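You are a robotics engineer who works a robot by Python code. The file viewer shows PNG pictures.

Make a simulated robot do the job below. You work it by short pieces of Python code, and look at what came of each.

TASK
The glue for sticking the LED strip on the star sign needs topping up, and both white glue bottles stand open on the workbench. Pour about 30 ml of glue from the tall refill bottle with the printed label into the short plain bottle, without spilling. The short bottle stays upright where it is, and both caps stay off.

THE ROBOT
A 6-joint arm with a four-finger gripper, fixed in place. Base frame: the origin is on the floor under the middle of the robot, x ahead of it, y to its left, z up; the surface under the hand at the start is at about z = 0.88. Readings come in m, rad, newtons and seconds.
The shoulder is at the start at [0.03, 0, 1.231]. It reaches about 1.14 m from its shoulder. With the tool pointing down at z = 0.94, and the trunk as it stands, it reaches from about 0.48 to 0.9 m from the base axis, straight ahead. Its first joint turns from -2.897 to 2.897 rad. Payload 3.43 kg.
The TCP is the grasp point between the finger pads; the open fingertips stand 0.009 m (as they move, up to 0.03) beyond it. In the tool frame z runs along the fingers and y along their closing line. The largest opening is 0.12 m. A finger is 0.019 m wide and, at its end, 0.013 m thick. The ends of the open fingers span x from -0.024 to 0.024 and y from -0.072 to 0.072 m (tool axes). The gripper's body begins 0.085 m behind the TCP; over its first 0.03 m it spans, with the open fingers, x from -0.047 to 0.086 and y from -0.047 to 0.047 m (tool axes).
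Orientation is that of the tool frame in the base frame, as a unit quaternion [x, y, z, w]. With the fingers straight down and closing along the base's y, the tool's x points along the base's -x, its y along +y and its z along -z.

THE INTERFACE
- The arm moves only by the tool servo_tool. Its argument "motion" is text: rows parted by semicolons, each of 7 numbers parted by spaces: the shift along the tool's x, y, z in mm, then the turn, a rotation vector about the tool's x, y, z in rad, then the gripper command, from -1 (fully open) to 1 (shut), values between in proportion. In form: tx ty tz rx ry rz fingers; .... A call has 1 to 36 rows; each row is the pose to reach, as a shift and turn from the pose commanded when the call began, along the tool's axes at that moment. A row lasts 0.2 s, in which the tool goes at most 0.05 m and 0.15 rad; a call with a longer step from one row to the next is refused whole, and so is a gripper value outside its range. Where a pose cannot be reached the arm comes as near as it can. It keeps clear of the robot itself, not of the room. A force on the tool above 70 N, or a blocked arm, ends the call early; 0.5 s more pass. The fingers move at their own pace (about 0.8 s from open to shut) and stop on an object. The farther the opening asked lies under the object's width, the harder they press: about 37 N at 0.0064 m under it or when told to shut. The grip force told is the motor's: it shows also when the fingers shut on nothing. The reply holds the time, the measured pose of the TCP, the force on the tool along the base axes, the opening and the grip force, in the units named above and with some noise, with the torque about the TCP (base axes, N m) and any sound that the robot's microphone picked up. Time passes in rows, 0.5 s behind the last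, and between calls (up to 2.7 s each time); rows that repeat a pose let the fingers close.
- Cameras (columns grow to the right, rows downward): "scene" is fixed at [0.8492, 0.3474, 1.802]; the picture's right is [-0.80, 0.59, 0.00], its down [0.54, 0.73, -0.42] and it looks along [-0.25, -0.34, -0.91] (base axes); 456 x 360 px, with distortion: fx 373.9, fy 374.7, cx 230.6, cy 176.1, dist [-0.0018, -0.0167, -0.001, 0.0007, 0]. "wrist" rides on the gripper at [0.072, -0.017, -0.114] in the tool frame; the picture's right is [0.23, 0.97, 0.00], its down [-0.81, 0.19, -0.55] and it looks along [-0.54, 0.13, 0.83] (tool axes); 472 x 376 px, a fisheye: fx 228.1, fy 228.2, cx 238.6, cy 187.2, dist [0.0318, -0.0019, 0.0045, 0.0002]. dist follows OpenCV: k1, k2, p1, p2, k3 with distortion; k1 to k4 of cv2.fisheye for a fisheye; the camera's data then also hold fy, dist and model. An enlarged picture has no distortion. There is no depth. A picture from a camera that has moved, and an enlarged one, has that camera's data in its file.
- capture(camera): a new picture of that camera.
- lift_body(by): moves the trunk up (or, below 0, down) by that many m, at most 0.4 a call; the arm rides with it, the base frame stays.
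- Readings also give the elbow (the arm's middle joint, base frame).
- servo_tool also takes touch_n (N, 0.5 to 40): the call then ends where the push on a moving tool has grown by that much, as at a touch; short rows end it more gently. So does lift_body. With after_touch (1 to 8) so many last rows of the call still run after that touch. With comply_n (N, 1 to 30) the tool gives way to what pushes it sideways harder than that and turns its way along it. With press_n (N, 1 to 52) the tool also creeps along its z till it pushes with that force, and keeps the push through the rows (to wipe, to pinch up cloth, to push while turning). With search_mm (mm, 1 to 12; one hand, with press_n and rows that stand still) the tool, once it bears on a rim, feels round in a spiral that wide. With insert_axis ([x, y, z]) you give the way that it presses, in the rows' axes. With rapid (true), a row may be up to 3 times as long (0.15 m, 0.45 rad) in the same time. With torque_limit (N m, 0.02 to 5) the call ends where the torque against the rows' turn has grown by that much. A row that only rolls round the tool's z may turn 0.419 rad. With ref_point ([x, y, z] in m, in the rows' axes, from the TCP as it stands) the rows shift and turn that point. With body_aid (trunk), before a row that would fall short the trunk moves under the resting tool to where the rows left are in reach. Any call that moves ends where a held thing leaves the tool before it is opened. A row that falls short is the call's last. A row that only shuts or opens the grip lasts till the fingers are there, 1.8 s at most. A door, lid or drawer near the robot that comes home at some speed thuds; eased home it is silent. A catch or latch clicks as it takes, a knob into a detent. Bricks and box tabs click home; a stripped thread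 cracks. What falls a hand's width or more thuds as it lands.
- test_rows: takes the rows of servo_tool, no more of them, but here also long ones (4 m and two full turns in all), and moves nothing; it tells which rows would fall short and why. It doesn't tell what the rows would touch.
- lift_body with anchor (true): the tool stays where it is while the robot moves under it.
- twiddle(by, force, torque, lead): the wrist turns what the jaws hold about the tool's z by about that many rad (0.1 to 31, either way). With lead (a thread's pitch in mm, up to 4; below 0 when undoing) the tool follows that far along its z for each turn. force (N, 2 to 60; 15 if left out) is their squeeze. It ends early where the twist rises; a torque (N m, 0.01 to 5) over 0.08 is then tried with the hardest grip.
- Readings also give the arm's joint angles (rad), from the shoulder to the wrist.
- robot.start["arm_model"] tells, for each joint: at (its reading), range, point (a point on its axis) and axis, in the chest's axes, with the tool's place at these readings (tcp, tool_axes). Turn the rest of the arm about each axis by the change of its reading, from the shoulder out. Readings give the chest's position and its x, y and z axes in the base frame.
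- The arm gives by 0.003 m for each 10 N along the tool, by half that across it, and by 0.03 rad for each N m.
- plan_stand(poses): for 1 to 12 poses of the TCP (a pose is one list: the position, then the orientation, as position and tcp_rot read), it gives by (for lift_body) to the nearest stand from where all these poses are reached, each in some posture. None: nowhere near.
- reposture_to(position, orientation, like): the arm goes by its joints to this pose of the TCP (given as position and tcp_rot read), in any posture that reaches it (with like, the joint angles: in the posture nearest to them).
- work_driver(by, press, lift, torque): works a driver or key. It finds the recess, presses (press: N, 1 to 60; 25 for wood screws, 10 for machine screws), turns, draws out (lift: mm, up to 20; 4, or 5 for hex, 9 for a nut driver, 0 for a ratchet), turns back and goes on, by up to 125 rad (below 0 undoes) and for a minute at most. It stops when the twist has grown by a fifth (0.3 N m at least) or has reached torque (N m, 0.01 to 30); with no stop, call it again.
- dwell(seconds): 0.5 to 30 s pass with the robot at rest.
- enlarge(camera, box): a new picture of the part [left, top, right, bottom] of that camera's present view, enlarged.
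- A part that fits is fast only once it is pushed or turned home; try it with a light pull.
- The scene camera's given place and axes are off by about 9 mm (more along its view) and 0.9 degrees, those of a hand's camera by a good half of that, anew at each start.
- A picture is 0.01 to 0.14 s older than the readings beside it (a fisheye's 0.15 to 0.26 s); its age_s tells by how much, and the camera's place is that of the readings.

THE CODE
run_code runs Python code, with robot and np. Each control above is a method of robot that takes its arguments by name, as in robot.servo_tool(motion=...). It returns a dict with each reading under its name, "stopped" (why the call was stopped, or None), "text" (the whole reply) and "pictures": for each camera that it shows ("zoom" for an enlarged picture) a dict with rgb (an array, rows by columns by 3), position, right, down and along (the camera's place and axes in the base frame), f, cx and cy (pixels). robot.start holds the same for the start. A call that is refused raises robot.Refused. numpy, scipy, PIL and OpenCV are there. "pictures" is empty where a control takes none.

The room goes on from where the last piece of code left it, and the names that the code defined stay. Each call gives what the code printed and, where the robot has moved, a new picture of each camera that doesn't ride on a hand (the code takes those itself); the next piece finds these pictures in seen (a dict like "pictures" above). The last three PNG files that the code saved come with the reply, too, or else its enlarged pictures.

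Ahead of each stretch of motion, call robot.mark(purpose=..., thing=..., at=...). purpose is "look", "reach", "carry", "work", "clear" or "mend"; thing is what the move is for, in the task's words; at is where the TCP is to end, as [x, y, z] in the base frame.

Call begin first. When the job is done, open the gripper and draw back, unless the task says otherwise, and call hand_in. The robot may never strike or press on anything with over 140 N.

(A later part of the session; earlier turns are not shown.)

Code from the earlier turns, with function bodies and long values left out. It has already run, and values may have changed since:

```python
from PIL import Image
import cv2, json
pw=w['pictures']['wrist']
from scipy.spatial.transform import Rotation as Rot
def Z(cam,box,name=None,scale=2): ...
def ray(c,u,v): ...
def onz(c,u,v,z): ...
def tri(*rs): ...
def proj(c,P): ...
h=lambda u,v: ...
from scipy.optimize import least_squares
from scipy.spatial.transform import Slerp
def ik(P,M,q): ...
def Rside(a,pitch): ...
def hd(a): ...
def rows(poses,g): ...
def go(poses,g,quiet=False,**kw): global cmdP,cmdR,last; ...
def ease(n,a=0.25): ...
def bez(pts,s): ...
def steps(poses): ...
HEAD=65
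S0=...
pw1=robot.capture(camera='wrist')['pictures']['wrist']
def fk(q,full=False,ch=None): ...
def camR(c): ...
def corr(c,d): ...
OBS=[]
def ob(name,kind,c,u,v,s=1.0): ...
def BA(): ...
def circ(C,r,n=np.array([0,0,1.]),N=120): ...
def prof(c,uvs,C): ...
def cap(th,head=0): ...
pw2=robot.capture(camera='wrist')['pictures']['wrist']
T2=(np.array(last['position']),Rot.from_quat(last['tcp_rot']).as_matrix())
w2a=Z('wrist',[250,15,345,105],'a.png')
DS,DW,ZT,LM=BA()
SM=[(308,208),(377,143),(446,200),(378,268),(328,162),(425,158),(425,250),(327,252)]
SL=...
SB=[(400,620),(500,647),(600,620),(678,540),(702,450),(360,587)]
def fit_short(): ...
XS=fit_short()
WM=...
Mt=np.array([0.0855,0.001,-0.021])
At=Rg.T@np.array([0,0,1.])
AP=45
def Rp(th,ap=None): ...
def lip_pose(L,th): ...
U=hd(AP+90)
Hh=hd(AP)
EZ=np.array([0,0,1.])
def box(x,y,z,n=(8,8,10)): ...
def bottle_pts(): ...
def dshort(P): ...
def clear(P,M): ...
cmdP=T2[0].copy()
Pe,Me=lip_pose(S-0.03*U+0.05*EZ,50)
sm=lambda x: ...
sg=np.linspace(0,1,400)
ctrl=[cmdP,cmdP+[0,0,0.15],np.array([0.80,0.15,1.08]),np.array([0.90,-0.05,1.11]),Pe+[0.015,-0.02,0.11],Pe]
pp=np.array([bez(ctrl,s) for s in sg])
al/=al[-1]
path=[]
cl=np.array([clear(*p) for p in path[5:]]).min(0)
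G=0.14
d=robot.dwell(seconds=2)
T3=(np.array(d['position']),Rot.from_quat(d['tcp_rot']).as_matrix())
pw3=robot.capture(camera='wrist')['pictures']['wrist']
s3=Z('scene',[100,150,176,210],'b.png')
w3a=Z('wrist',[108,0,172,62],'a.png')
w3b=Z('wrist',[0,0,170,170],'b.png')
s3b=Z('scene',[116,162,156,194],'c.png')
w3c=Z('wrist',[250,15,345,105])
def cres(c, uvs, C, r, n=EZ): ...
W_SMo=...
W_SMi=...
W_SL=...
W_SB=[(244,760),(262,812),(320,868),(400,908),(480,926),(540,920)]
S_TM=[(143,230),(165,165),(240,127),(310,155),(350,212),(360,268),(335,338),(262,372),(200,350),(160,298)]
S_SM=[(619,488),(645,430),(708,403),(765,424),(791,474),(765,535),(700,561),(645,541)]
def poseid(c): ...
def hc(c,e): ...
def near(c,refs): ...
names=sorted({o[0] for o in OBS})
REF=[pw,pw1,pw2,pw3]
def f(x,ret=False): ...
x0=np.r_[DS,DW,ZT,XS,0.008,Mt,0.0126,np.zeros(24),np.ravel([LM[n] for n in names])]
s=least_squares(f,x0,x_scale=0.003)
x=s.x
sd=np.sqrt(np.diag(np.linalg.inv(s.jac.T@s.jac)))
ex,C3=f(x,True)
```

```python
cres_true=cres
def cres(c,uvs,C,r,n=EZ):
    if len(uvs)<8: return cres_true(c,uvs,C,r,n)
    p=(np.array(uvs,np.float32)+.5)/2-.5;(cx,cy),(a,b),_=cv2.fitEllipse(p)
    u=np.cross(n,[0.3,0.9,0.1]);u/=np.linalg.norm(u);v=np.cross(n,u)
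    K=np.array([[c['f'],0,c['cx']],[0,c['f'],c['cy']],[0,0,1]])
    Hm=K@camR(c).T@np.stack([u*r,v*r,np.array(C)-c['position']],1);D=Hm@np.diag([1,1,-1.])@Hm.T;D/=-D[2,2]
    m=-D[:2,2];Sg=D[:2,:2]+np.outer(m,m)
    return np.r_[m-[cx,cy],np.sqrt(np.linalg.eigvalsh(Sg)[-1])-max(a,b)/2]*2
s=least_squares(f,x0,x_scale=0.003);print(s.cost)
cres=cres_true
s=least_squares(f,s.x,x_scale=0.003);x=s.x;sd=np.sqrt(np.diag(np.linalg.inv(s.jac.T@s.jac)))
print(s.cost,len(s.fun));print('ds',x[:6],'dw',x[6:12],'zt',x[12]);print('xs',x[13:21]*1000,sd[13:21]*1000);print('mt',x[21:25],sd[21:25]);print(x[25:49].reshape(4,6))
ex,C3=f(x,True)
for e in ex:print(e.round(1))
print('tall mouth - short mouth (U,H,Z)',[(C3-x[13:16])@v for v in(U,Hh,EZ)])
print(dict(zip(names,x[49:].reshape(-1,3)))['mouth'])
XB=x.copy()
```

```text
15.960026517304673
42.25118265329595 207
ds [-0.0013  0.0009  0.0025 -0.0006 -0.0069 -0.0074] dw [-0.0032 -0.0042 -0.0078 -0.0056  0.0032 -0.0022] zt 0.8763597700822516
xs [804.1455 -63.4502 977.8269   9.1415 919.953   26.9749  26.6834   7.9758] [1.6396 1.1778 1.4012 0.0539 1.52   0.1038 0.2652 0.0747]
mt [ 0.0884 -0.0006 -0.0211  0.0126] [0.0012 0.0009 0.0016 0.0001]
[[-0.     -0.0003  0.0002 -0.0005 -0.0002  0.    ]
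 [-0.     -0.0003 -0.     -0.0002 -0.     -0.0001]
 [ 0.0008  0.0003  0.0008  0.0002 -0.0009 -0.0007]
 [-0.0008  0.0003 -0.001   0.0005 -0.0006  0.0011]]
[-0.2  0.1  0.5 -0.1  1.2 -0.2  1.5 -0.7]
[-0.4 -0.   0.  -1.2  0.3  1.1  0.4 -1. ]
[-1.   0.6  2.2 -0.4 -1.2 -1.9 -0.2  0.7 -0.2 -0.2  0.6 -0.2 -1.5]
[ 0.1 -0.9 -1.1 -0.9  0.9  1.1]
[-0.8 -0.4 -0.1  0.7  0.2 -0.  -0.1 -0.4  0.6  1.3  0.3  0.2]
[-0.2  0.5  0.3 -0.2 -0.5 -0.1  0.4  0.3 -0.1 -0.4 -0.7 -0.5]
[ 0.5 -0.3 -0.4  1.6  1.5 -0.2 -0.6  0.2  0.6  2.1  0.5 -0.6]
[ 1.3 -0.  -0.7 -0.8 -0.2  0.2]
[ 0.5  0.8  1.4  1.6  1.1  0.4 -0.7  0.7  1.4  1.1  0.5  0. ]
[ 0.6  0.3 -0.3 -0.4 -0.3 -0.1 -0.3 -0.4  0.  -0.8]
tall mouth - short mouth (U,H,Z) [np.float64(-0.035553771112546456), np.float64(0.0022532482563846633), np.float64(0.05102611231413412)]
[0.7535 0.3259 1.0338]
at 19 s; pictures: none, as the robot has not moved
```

```python
DS,DW,ZT=x[:6],x[6:12],x[12];XC=x[13:21].copy();Mt=x[21:24].copy();E3=x[25:49].reshape(4,6)[3]
Lt=Mt+np.array([0,-0.012,0])
S=T3[0]+T3[1]@Mt-(C3-XC[:3]);XS=np.r_[S,XC[3:7]];print(S)
def meas(r): return np.array(r['position']),Rot.from_quat(r['tcp_rot']).as_matrix()
def state(r):
    P,M=meas(r);L=P+M@Lt-S
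    return np.array([L@U*1000,L@Hh*1000,L[2]*1000,np.degrees(np.arccos((M@At)[2]))])
cmdP,cmdR=T3[0].copy(),T3[1].copy()
L0=cmdP+cmdR@Lt;L1=S-0.003*U+0.010*EZ
sl=Slerp([0,1],Rot.from_matrix([cmdR,Rp(72)]))
path=[]
for e in ease(12,0.4):
    M=sl(e).as_matrix();L=bez([L0,L1+0.02*EZ-0.006*U,L1],e);path.append((L-M@Lt,M))
cl=np.array([clear(*p) for p in path]);print(cl.min(0),steps(path));assert cl.min()>0.005
robot.mark(purpose='work',thing='pour glue from the tall refill bottle into the short bottle',at=path[-1][0].tolist())
r=go(path,G);print(state(r))
pw4=robot.capture(camera='wrist')['pictures']['wrist']
w4a=Z('wrist',[200,0,310,90],'a.png')
w4b=Z('wrist',[50,0,300,150],'b.png')
s4=Z('scene',[120,168,176,212],'c.png')
```

```text
[ 0.805  -0.0638  0.9787]
[0.021  0.007  0.0341 0.0286] (np.float64(0.0020792298961777814), 0.05407196938176948)
clock: 21.9
position: [0.8678, -0.1303, 0.9726]
tcp_rot: [0.455, 0.577, 0.633, 0.242]
ft_force: [0.2, 0.2, -2.5]
moment: [0.02, 0.02, -0.03]
width: 0.0562
gripper_force: 21.9
joint angles: [0.386, 1.309, 0.0, 2.672, 1.473, 0.927, 0.358]
elbow: [0.4, -0.1497, 1.3396]
joints allow a turn about the tool's z of: [2.618, -3.316]
trunk travel left (down, up): [-0.217, 0.323]
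chest position: [0.0059, -0.0019, 1.23]
chest axes: [[1.0, 0.0, -0.0041], [0.0, 1.0, 0.0007], [0.0041, -0.0007, 1.0]]
err mm [-1.3926  1.2726 -0.0068] rot [-0.0017 -0.0001  0.0022]
[-1.0893 -0.2614  9.873  72.0744]
at 22 s; pictures: scene, a.png, b.png, c.png
```

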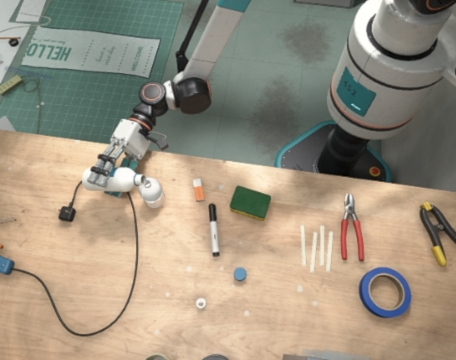

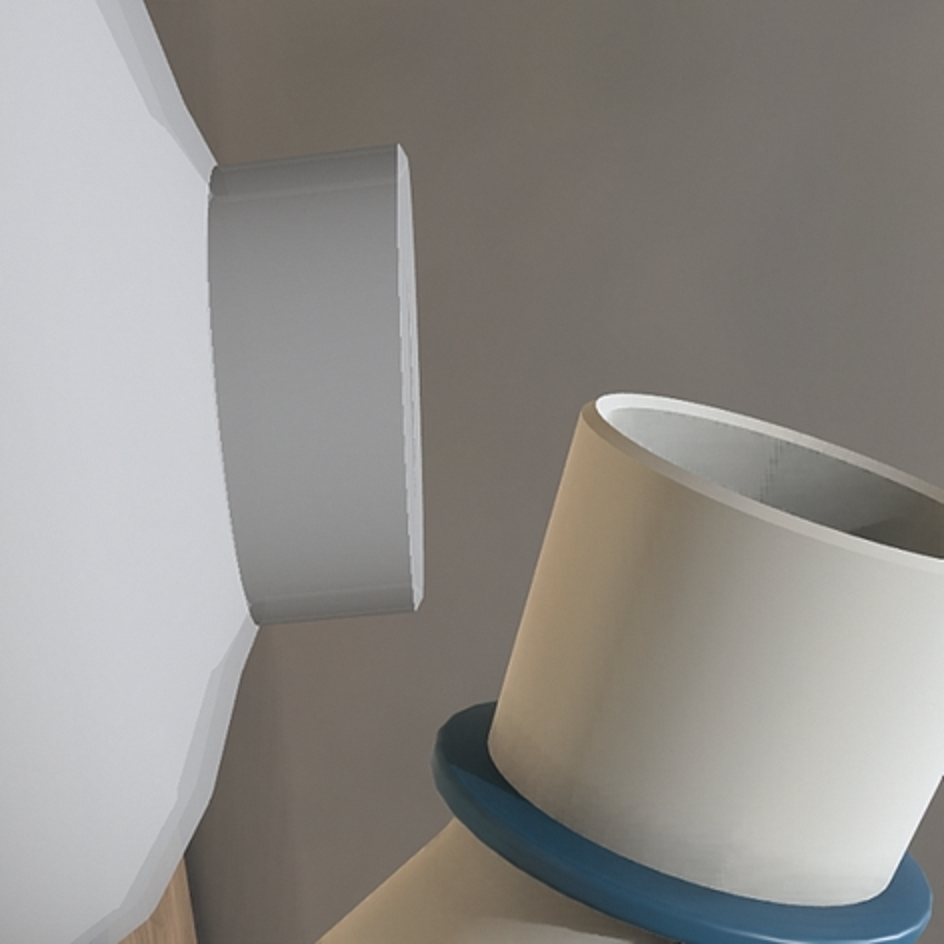

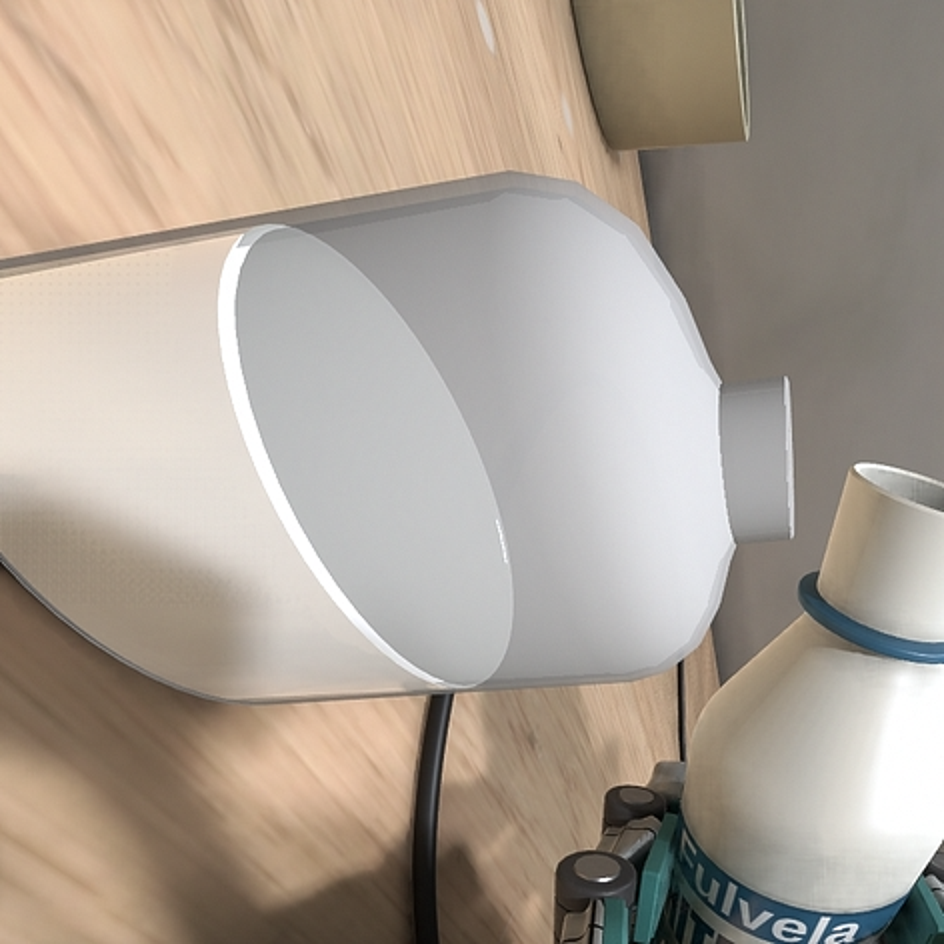

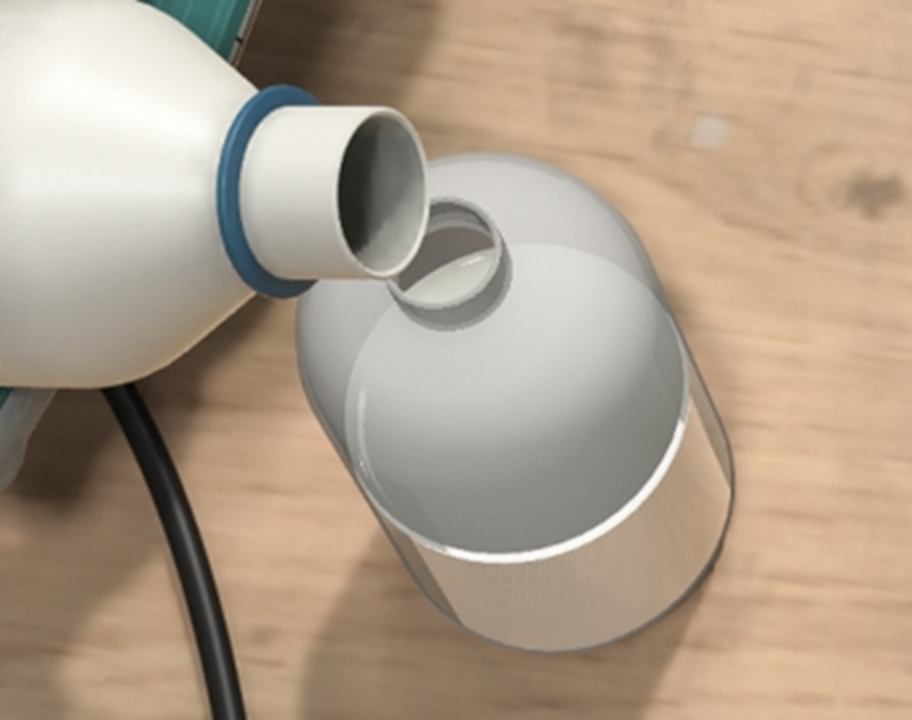

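```python
import time
from scipy.ndimage import map_coordinates, gaussian_filter
CW=lambda c:hc(corr(c,DW),E3);CS=lambda c:corr(c,DS)
OFF=XC[:3]-S
def overlay(c,cc,curves,name):
    im=np.array(Image.fromarray(c['rgb']).resize((c['rgb'].shape[1]*2,c['rgb'].shape[0]*2),Image.BICUBIC))
    for cv_,col in curves:
        for p in proj(cc,cv_)*2+.5:
            if abs(p).max()<5000: cv2.circle(im,(int(round(p[0])),int(round(p[1]))),1,col,-1)
    Image.fromarray(im).save(name)
AREA=np.pi*XC[5]**2*1e6
ZS=XC[4]+np.arange(-0.003,0.024,0.0001)
def level(c,cc,full=False):
    g=gaussian_filter(c['rgb'].astype(float),(0.7,0.7,0))
    ring=circ([*XC[:2],0],XC[5],EZ,101)[:-1]
    p=proj(cc,(ring[None]+ZS[:,None,None]*EZ).reshape(-1,3)).reshape(len(ZS),-1,2)
    t=np.roll(p,-1,1)-np.roll(p,1,1);n=np.stack([t[...,1],-t[...,0]],-1);n/=np.linalg.norm(n,axis=-1,keepdims=True)
    n*=np.sign(((p-p.mean(1,keepdims=True))*n).sum(-1))[...,None]
    gg=g[...,1];sm_=lambda q:map_coordinates(gg,[q[...,1],q[...,0]],order=1,mode='nearest')
    dd=sm_(p-0.8*n)-sm_(p+0.8*n);sc=(np.sign(dd)*np.sqrt(abs(dd))).mean(1);i=sc.argmax()
    return ((ZS[i]-XC[4])*AREA,sc[i],sc) if full else ((ZS[i]-XC[4])*AREA,sc[i])
t0=time.time()
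for nm,c,cc in (('s0',S0[1],CS),('s3',s3,CS),('s4',s4,CS),('w3',w3b,CW),('w4',w4b,CW),('pw4',pw4,CW)):
    v,q_,sc=level(c,cc(c),True);print(nm,round(v,1),round(q_,2),'second',sc[abs((ZS-XC[4])*AREA-v)>5].max().round(2))
print(time.time()-t0)
P,M=meas(last);tm=circ(P+M@Mt+OFF,0.0126,M@At,60);sm0=circ(XC[:3],XC[3],EZ,60);lv=circ([*XC[:2],XC[4]],XC[5],EZ,90);lv2=lv+30/AREA*EZ
drop=np.array([P+M@Lt+OFF-EZ*k*0.001 for k in range(11)])
cur=[(tm,(255,0,0)),(sm0,(0,160,0)),(lv,(0,0,255)),(lv2,(255,0,255)),(drop,(255,128,0))]
overlay(w4a,CW(w4a),cur,'a.png');overlay(w4b,CW(w4b),cur,'b.png');overlay(s4,CS(s4),cur,'c.png')
t0=time.time();Z('wrist',[80,0,300,150]);print(time.time()-t0);t0=time.time();Z('scene',[133,172,170,212]);print(time.time()-t0)
```

```text
s0 0.5 4.95 second 1.66
s3 0.7 5.23 second 2.94
s4 0.0 4.93 second 1.96
w3 -1.1 4.64 second 0.86
w4 3.2 2.61 second 0.51
pw4 3.4 2.11 second 0.78
0.1525583267211914
0.9839856624603271
0.4793424606323242
at 22 s; pictures: a.png, b.png, c.png
```

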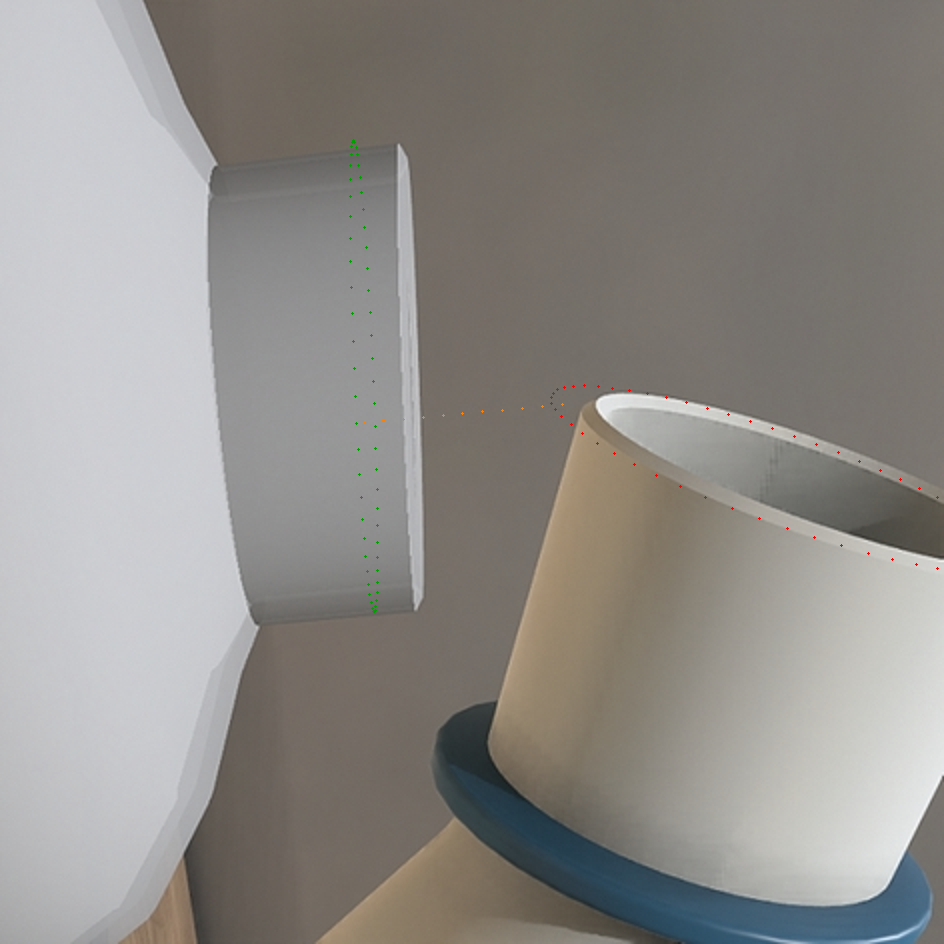

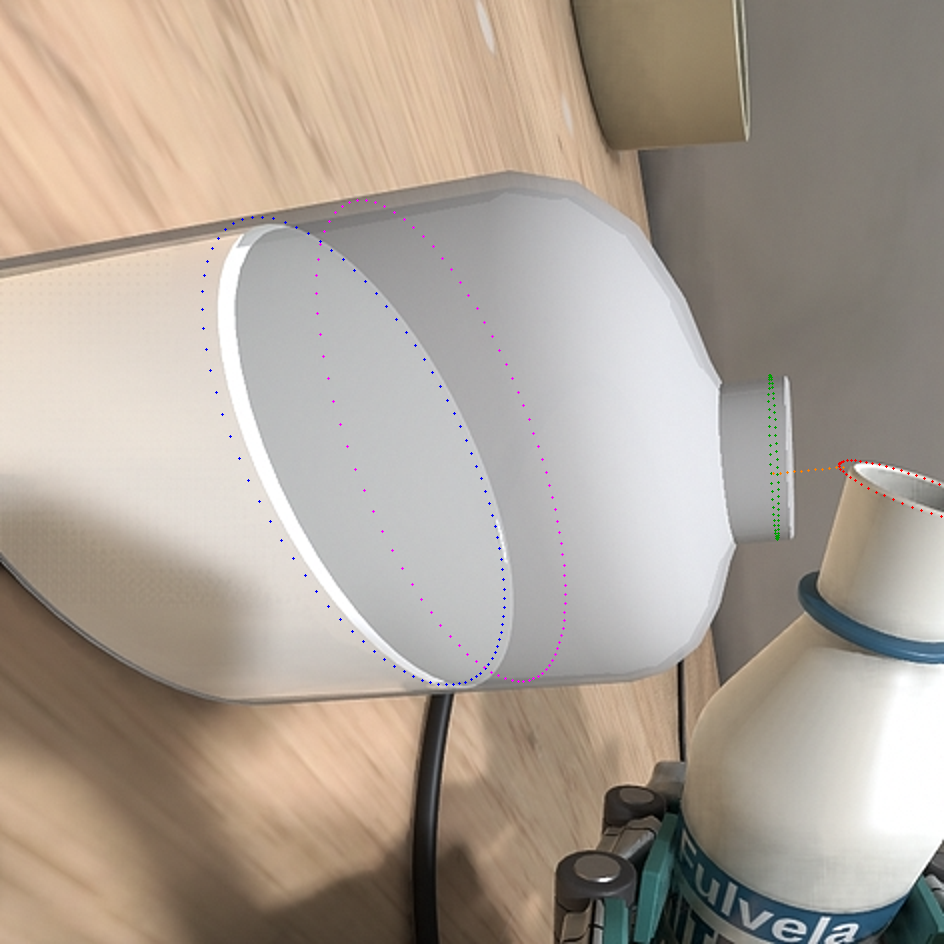

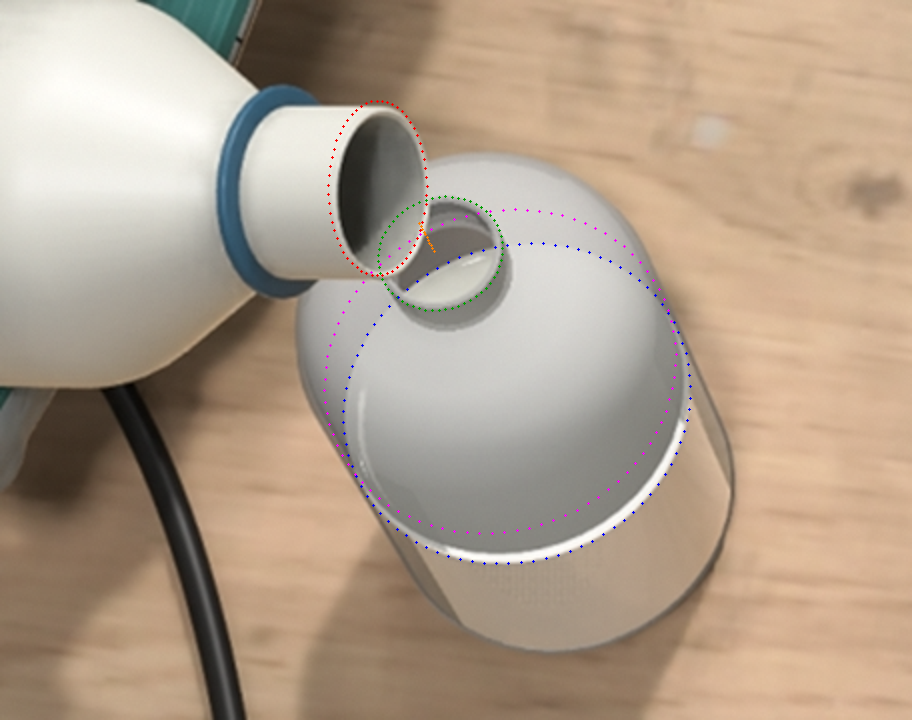

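```python
print(last['pictures'].keys())
TH=72.0;LU,LH,LZ=-3.0,0.0,10.0
def tilt(th,n,lu=None,lh=None,lz=None,es=None):
    global TH,LU,LH,LZ
    a=np.array([TH,LU,LH,LZ]);b=np.array([th,LU if lu is None else lu,LH if lh is None else lh,LZ if lz is None else lz])
    ps=[]
    for e in (np.arange(1,n+1)/n if es is None else es):
        v=a+(b-a)*e;ps.append(lip_pose(S+(v[1]*U+v[2]*Hh+v[3]*EZ)/1000,v[0]))
    r=go(ps,G,quiet=True);TH,LU,LH,LZ=b;return r
def stream(r,c):
    P,M=meas(r);L=P+M@Lt+OFF
    pts=np.array([L-0.0025*EZ+U*u for u in np.linspace(-0.003,0.007,21)]);p=proj(CW(c),pts)
    v=map_coordinates(c['rgb'].astype(float).mean(2),[p[:,1],p[:,0]],order=1)
    return v.max()-v.min()
HIST=[]
def look(r,wrist=True):
    global sz,wc
    sz=Z('scene',[128,170,172,212]);v,q_=level(sz,CS(sz));st=-1
    if wrist:
        wc=r['pictures'].get('wrist') or robot.capture(camera='wrist')['pictures']['wrist'];st=stream(r,wc)
    HIST.append((r['clock'],v));print('t',r['clock'],state(r).round(1),'ml %.1f q %.1f stream %.0f'%(v,q_,st));return v,st
print(stream(last,pw4))
robot.mark(purpose='work',thing='pour glue from the tall refill bottle into the short bottle',at=lip_pose(S-0.0037*U+0.0075*EZ,84)[0].tolist())
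r=tilt(77,6,lu=-3.7,lz=7.5)
v,st=look(r)
while v<2 and st<35 and TH<86 and not r['stopped']:
    r=tilt(TH+1,3);v,st=look(r)
Image.fromarray(wc['rgb'][0:120,170:340]).resize((1020,720),Image.BICUBIC).save('a.png')
Image.fromarray(sz['rgb']).resize((912,720),Image.BICUBIC).save('b.png')
```

```text
dict_keys([])
5.365977499783696
t 23.4 [-3.4 -0.5  6.7 77.3] ml 0.0 q 5.0 stream 39
at 24 s; pictures: scene, a.png, b.png
```

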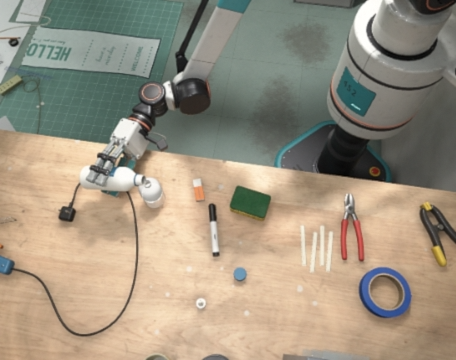

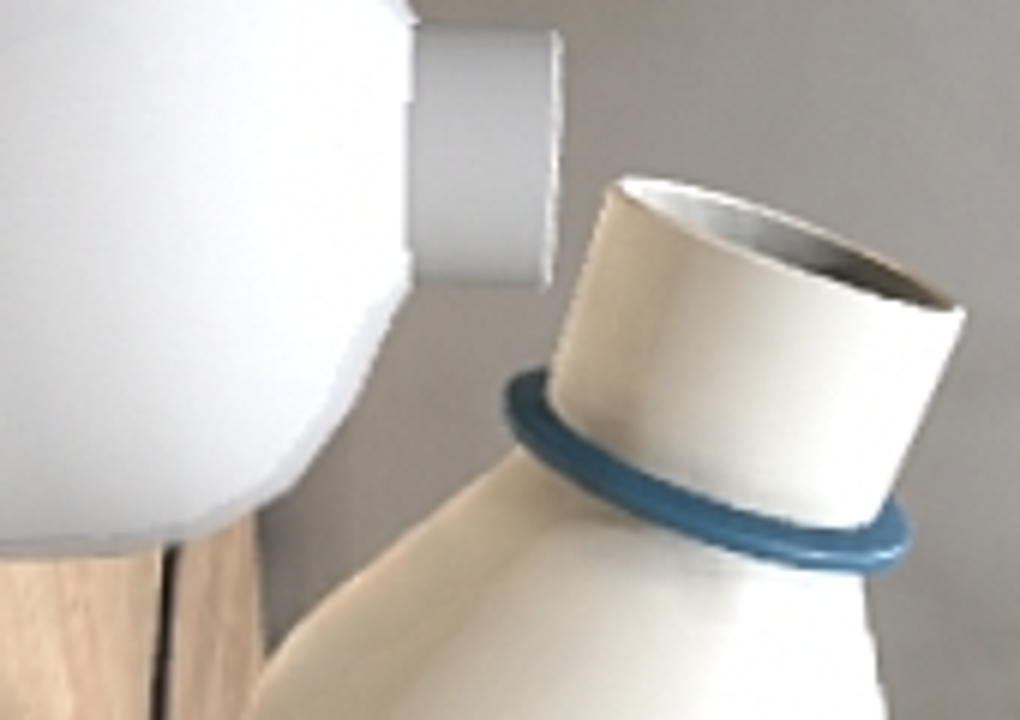

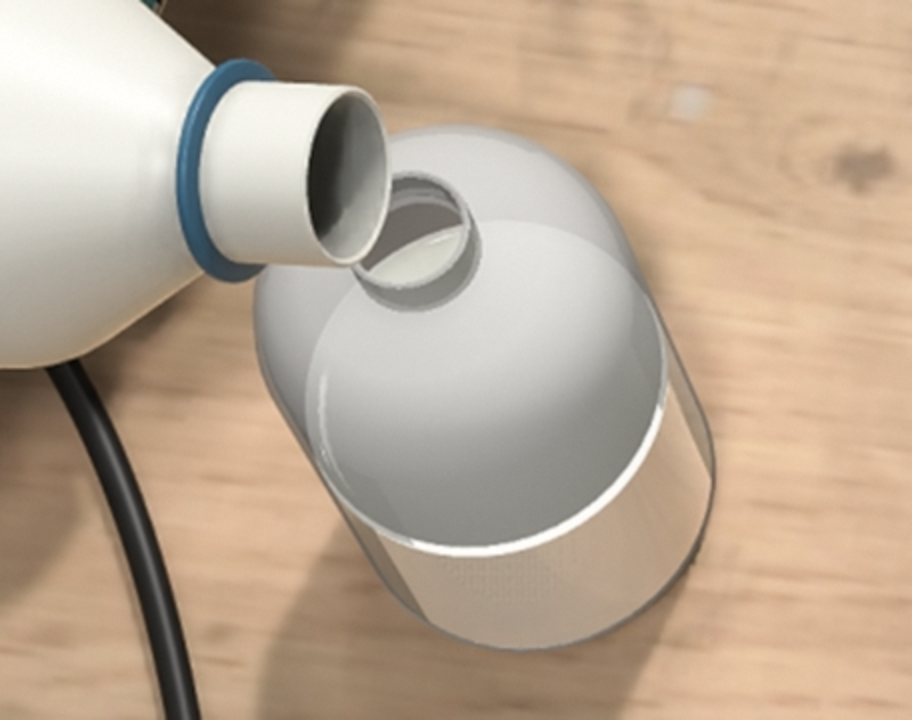

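```python
def stream(r,c):
    v=c['rgb'][12:33,268:270].astype(float).mean((1,2));return v.max()-v.min()
print(stream(r,wc));v,st=0,0
while v<2 and st<30 and TH<86 and not r['stopped']:
    r=tilt(TH+1,3,lu=-3.2,lz=8);v,st=look(r)
Image.fromarray(wc['rgb'][0:120,170:340]).resize((1020,720),Image.BICUBIC).save('a.png')
Image.fromarray(sz['rgb']).resize((912,720),Image.BICUBIC).save('b.png')
```

```text
2.333333333333343
t 27.6 [-1.7 -1.6  7.5 78. ] ml 0.0 q 5.0 stream 3
t 28.9 [-2.1 -0.2  6.6 79.3] ml 0.0 q 5.0 stream 3
t 30.1 [-1.  -1.7  6.7 80.2] ml 0.0 q 5.0 stream 4
t 31.1 [-2.  -0.9  8.9 81.2] ml 0.0 q 5.0 stream 3
t 32.4 [-1.6 -0.6  7.1 82.2] ml -2.7 q 5.1 stream 5
t 33.7 [-1.4 -0.4  7.1 83.2] ml -0.9 q 4.9 stream 9
t 34.8 [-4.1  0.1  6.8 84.2] ml 1.6 q 4.9 stream 27
t 35.9 [-2.1 -1.   7.5 85.1] ml 4.8 q 4.7 stream 116
at 36 s; pictures: scene, a.png, b.png
```

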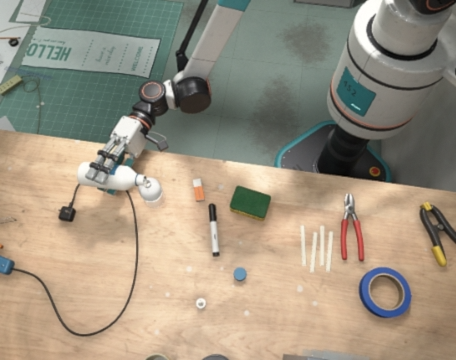

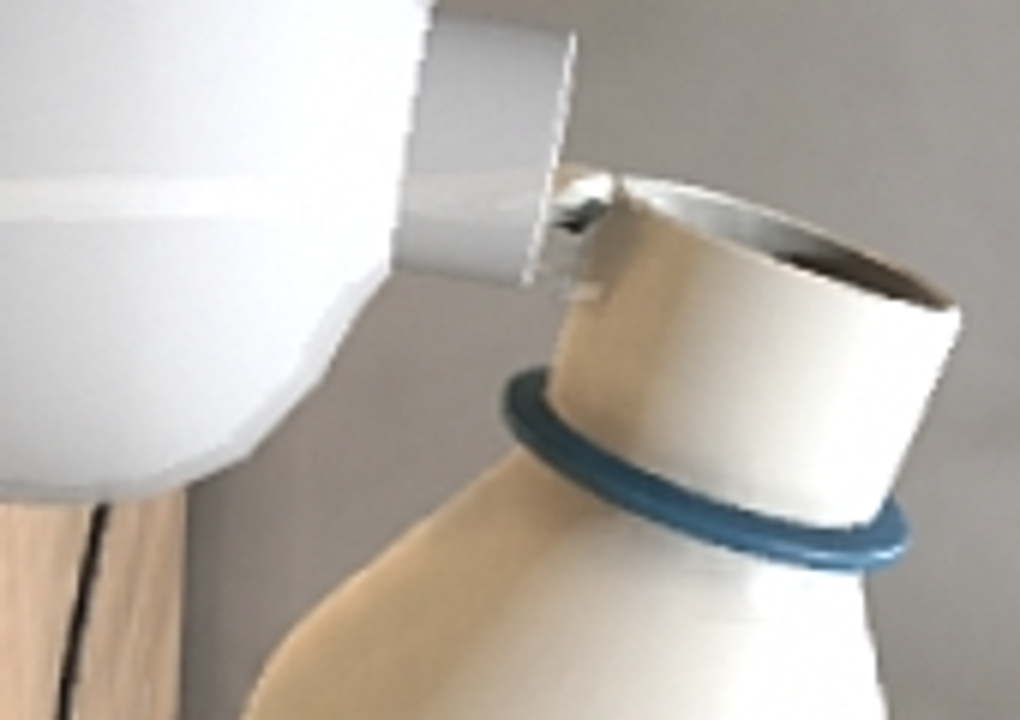

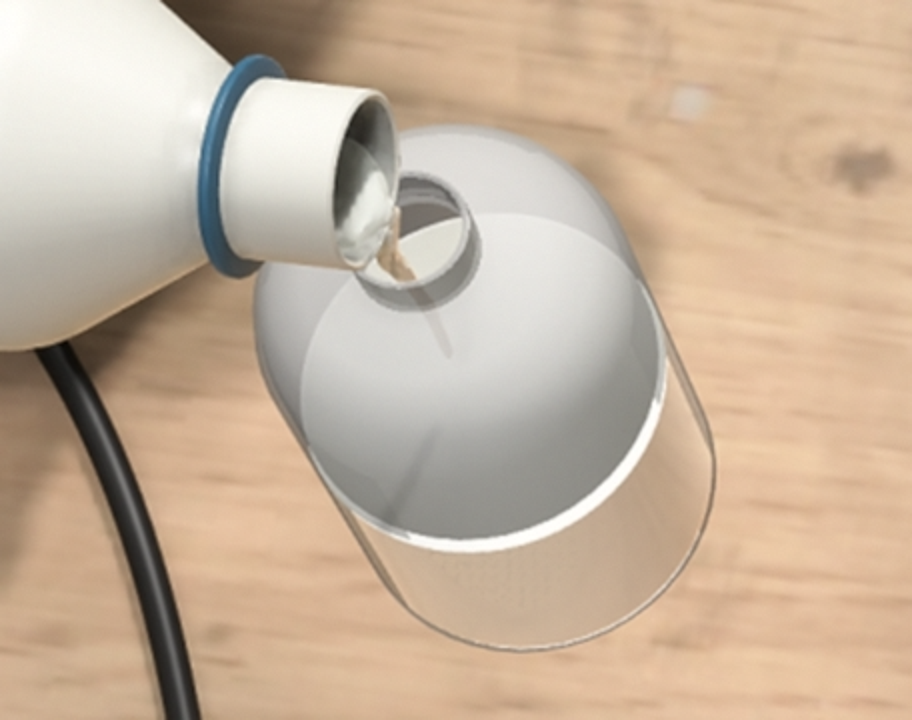

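```python
TARGET=26.8
r=tilt(85.3,3,lu=0.6,lh=0.5,lz=8);v,st=look(r)
Image.fromarray(wc['rgb'][0:120,170:340]).resize((1020,720),Image.BICUBIC).save('a.png')
for k in range(30):
    (ta,va),(tb,vb)=HIST[-3 if k>0 else -2],HIST[-1];rate=max((vb-va)/(tb-ta),0.3)
    left=(TARGET-v)/rate-0.7
    if left<0.3 or r['stopped']:break
    if rate<1.3 and left>2 and TH<89: r=tilt(TH+0.6,2)
    else: r=robot.dwell(seconds=float(np.clip(left if left<1.3 else left-0.7,0.5,1.2)))
    v,st=look(r)
Image.fromarray(sz['rgb']).resize((912,720),Image.BICUBIC).save('b.png')
r=tilt(70,5,lu=0.3,lz=10.5,es=[0.2,0.5,0.78,0.94,1.0]);look(r)
r=robot.dwell(seconds=1.5);look(r);print(r['text'])
w5b=Z('wrist',[50,0,300,150],'c.png')
```

```text
t 40.0 [-0.2 -0.5  7.6 85.6] ml 18.5 q 4.3 stream 140
t 41.5 [-0.1 -0.4  7.6 85.6] ml 21.9 q 4.4 stream 115
t 42.7 [-0.1 -0.4  7.6 85.6] ml 24.7 q 4.4 stream 59
t 44.8 [ 0.2 -0.5  7.9 70.6] ml 26.7 q 4.5 stream 4
t 46.6 [-0.  -0.5  8.2 70.4] ml 30.4 q 4.3 stream 4
clock: 46.6
position: [0.8666, -0.1293, 0.9683]
tcp_rot: [0.464, 0.574, 0.634, 0.231]
ft_force: [0.7, -0.2, -1.1]
mean force: [0.2, 0.06, -1.63]
moment: [0.0, -0.01, 0.0]
width: 0.0562
gripper_force: 21.8
joint angles: [0.384, 1.311, 0.0, 2.677, 1.464, 0.929, 0.393]
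elbow: [0.4025, -0.1509, 1.3394]
trunk travel left (down, up): [-0.217, 0.323]
chest position: [0.0059, -0.002, 1.23]
chest axes: [[1.0, 0.0, -0.0042], [0.0, 1.0, 0.0007], [0.0042, -0.0007, 1.0]]
at 47 s; pictures: scene, a.png, b.png, c.png
```

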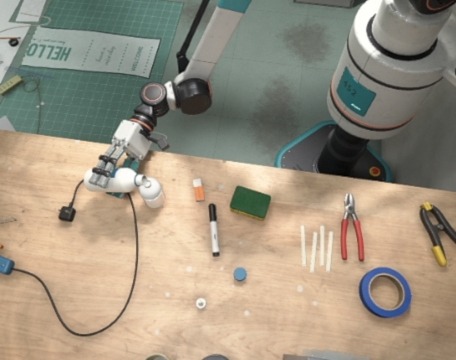

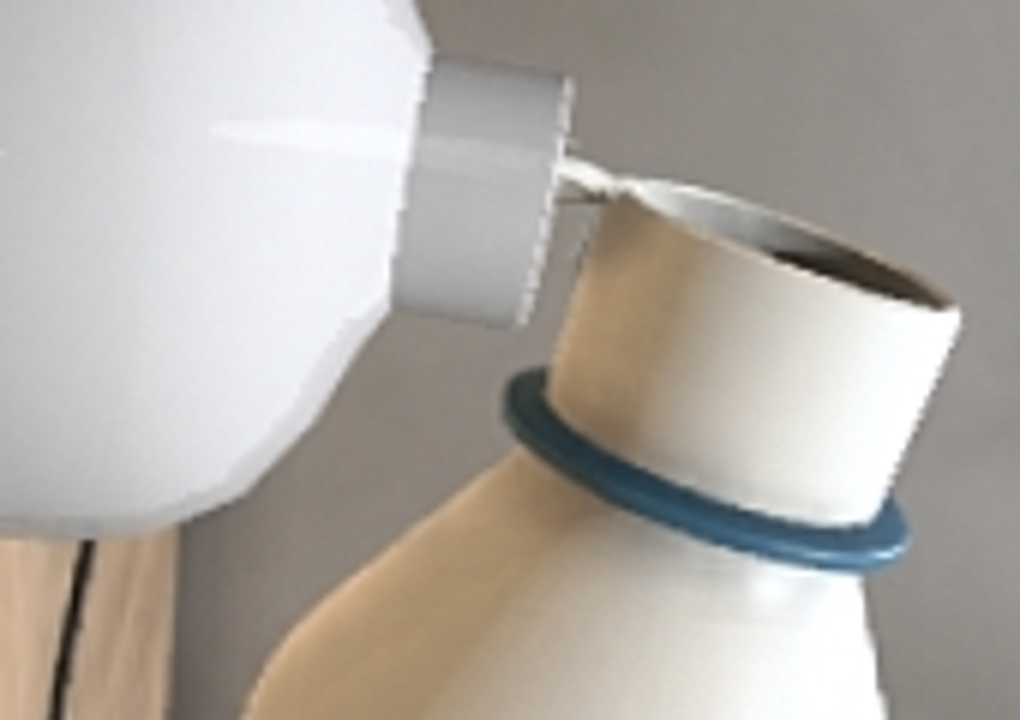

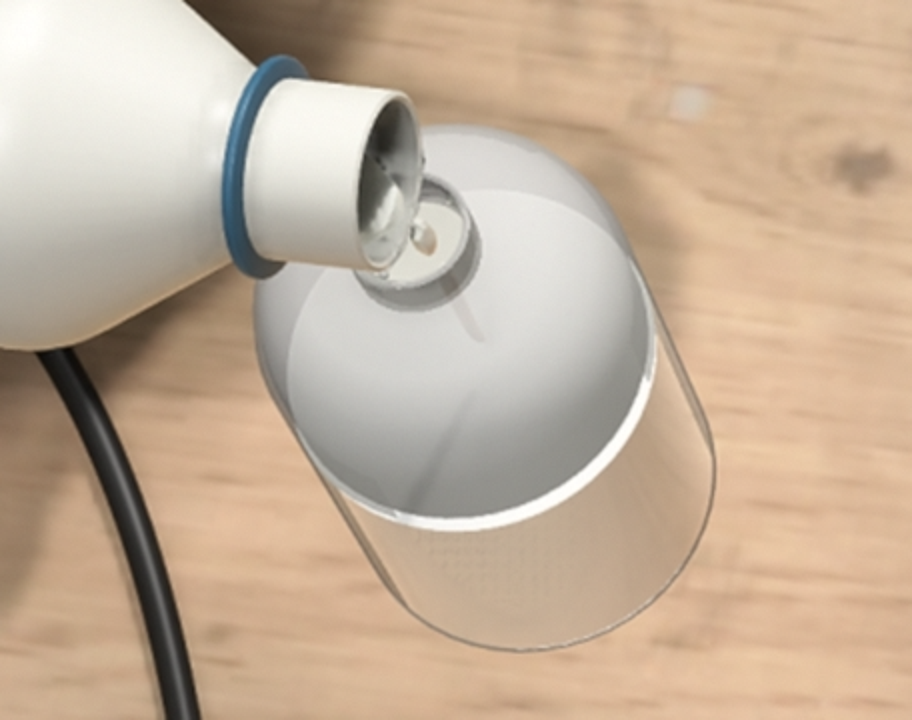

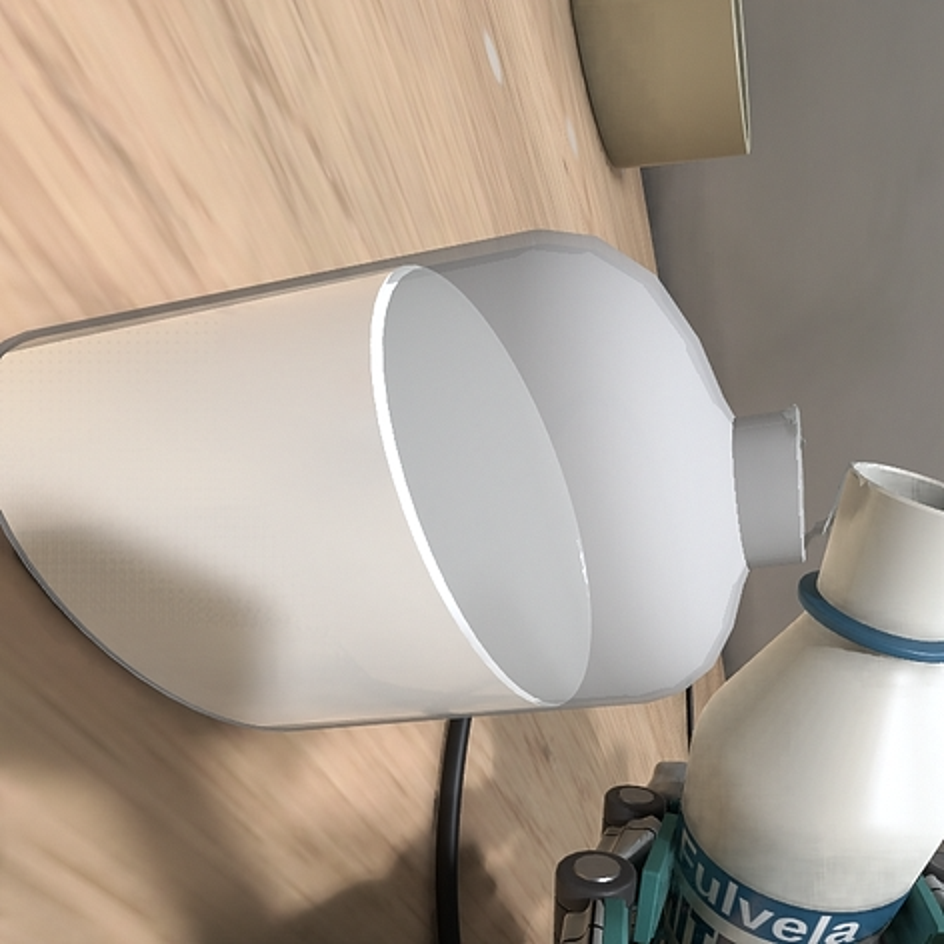

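```python
w6a=Z('wrist',[200,0,310,90],'a.png')
s6=Z('scene',[120,168,176,212],'b.png');print(level(s6,CS(s6)))
w6b=Z('wrist',[50,0,300,150]);print(level(w6b,CW(w6b)),'before',level(w4b,CW(w4b)))
w6c=Z('wrist',[250,15,345,105]);Image.fromarray(np.hstack([w2a['rgb'],w6c['rgb']])).save('c.png')
Pset=T2[0]+np.array([-0.003,0.001,0]);Pab=Pset+0.008*EZ
ctrl=[cmdP,cmdP-0.025*U+0.11*EZ,np.array([0.90,-0.05,1.11]),np.array([0.80,0.15,1.08]),Pab+[0,0,0.14],Pab]
pp=np.array([bez(ctrl,s) for s in sg]);al=np.r_[0,np.cumsum(np.linalg.norm(np.diff(pp,axis=0),axis=1))];al/=al[-1]
path=[]
for e in ease(29,0.3):
    s=np.interp(e,al,sg)
    path.append((bez(ctrl,s),Rp(70*(1-sm((len(path)+1)/15)),AP+(HEAD-AP)*sm((s-0.3)/0.6))))
for P,M in path[:10]:print(P,clear(P,M))
print(np.array([clear(*p) for p in path[10:]]).min(0),steps(path))
print(robot.test_rows(motion=rows(path,G))['text'])
```

```text
(np.float64(30.63182888645787), np.float64(4.30669518106688))
(np.float64(33.603573479920136), np.float64(3.8876541630954624)) before (np.float64(3.2003403314208807), np.float64(2.6062105306063694))
[ 0.8668 -0.1285  0.9703] [0.0177 0.0061 0.032  0.0417]
[ 0.8672 -0.1288  0.9725] [0.0166 0.0105 0.0345 0.0417]
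[ 0.8681 -0.1295  0.9781] [0.0157 0.0201 0.0408 0.0441]
[ 0.8698 -0.1302  0.9884] [0.0182 0.0296 0.0515 0.0506]
[ 0.8724 -0.1292  1.0039] [0.0296 0.0434 0.0671 0.0623]
[ 0.8753 -0.1235  1.0238] [0.0403 0.0604 0.0878 0.0787]
[ 0.8768 -0.109   1.0443] [0.0483 0.07   0.1101 0.0965]
[ 0.8752 -0.0858  1.0605] [0.0459 0.0642 0.1289 0.1111]
[ 0.8708 -0.0585  1.0711] [0.0557 0.0549 0.1428 0.1211]
[ 0.8646 -0.03    1.0775] [0.0663 0.0501 0.1531 0.128 ]
[0.0767 0.0578 0.0393 0.0063] (np.float64(0.029831121770057888), 0.12199205053198882)
every row is in reach
at 47 s; pictures: scene, a.png, b.png, c.png
```

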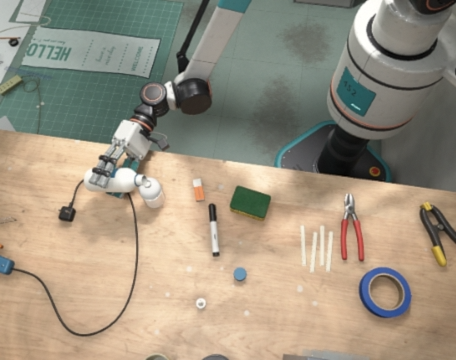

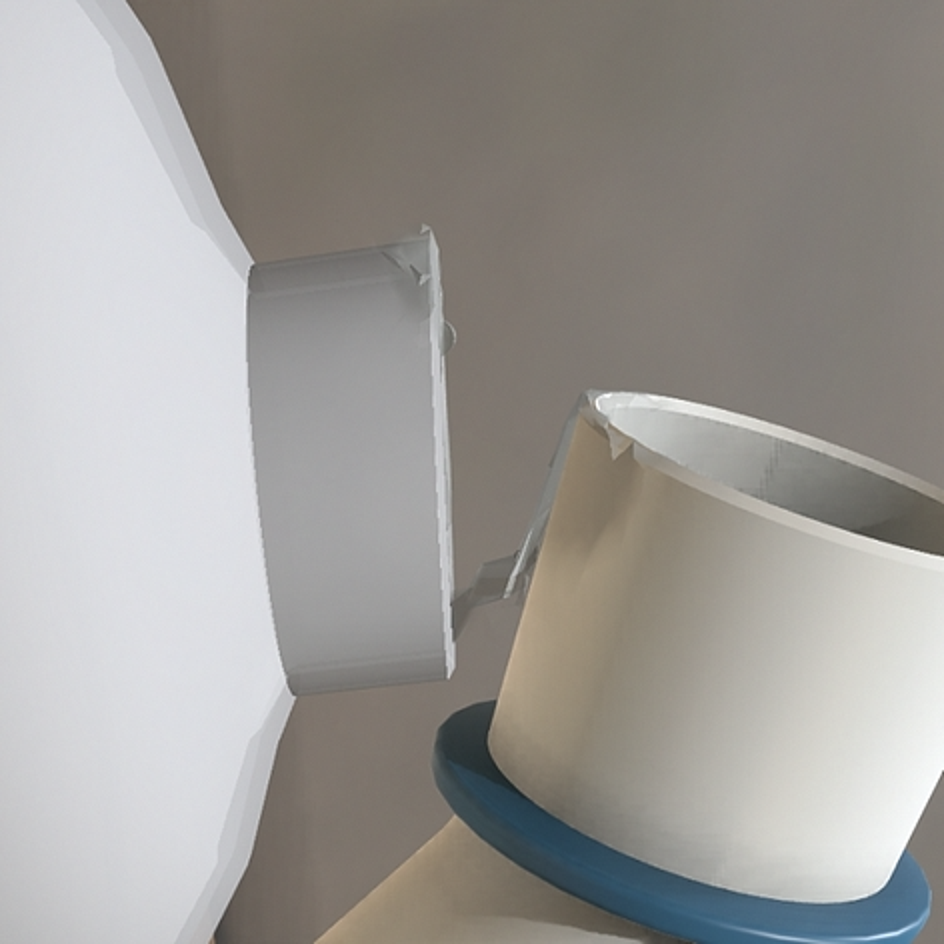

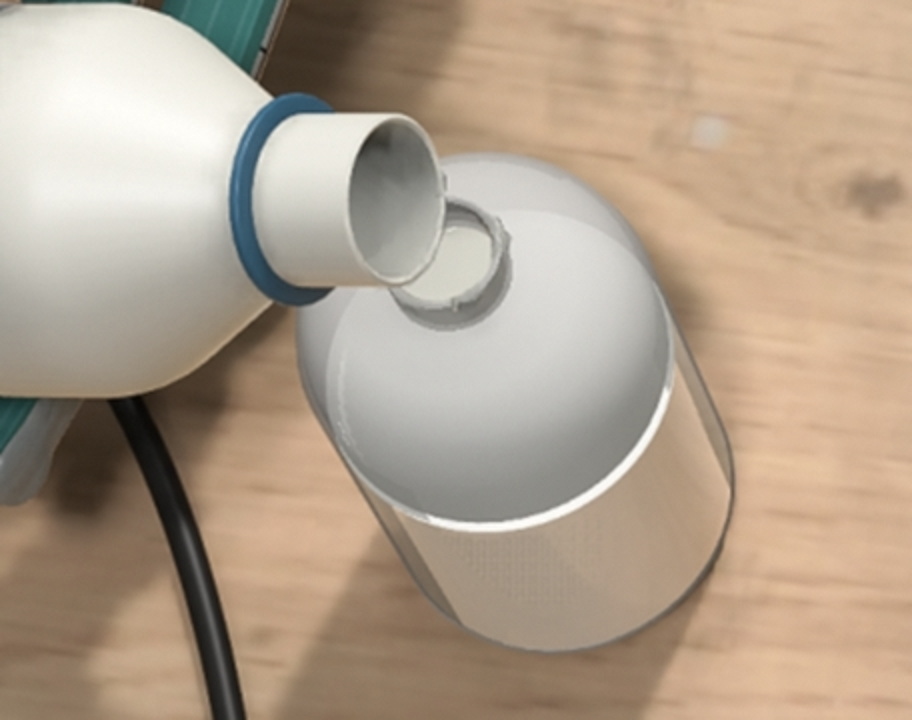

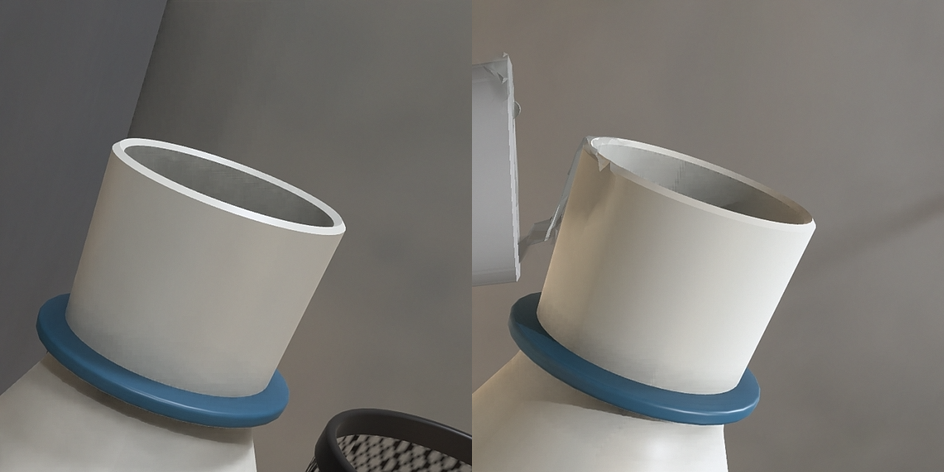

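```python
robot.mark(purpose='carry',thing='tall refill bottle',at=Pset.tolist())
r=go(path,G)
if not r['stopped']:
    dz=r['position'][2]-Pset[2]+0.003
    P_=cmdP.copy()
    r=go([(P_-EZ*dz*e,cmdR) for e in (0.25,0.48,0.66,0.8,0.91,1.0)],G,touch_n=3)
pw7=robot.capture(camera='wrist')['pictures']['wrist']
Image.fromarray(pw7['rgb']).resize((944,752),Image.BICUBIC).save('a.png')
```

```text
clock: 53.3
position: [0.7492, 0.3261, 0.947]
tcp_rot: [0.666, 0.431, 0.514, -0.326]
ft_force: [0.4, 0.3, -1.8]
moment: [0.01, 0.01, 0.01]
width: 0.0562
gripper_force: 21.7
joint angles: [-0.18, 1.223, 0.0, 2.78, 1.258, 0.981, 1.735]
elbow: [0.4155, 0.0699, 1.3735]
joints allow a turn about the tool's z of: [1.222, -4.712]
trunk travel left (down, up): [-0.217, 0.323]
chest position: [0.0041, 0.002, 1.2297]
chest axes: [[1.0, 0.0, -0.004], [0.0, 1.0, -0.0014], [0.004, 0.0014, 1.0]]
err mm [-2.9 -0.8 -2.8] rot [-0.0038 -0.008   0.0075]
STOPPED stopped in row 5: the force on the tool changed by as much as was asked; the commanded pose now lies on the row's line, as far along as the tool got
clock: 54.8
position: [0.7496, 0.3264, 0.9425]
tcp_rot: [0.666, 0.431, 0.514, -0.326]
ft_force: [0.6, -0.1, -0.8]
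moment: [0.03, -0.03, 0.01]
width: 0.0562
gripper_force: 21.5
joint angles: [-0.18, 1.236, 0.0, 2.784, 1.258, 0.981, 1.737]
elbow: [0.4193, 0.073, 1.3674]
joints allow a turn about the tool's z of: [1.222, -4.712]
trunk travel left (down, up): [-0.217, 0.323]
chest position: [0.004, 0.0021, 1.2297]
chest axes: [[1.0, 0.0, -0.004], [0.0, 1.0, -0.0014], [0.004, 0.0014, 1.0]]
stopped in row 5: the force on the tool changed by as much as was asked; the commanded pose now lies on the row's line, as far along as the tool got
err mm [0. 0. 0.] rot [-0.  0. -0.]
at 55 s; pictures: scene, a.png
```

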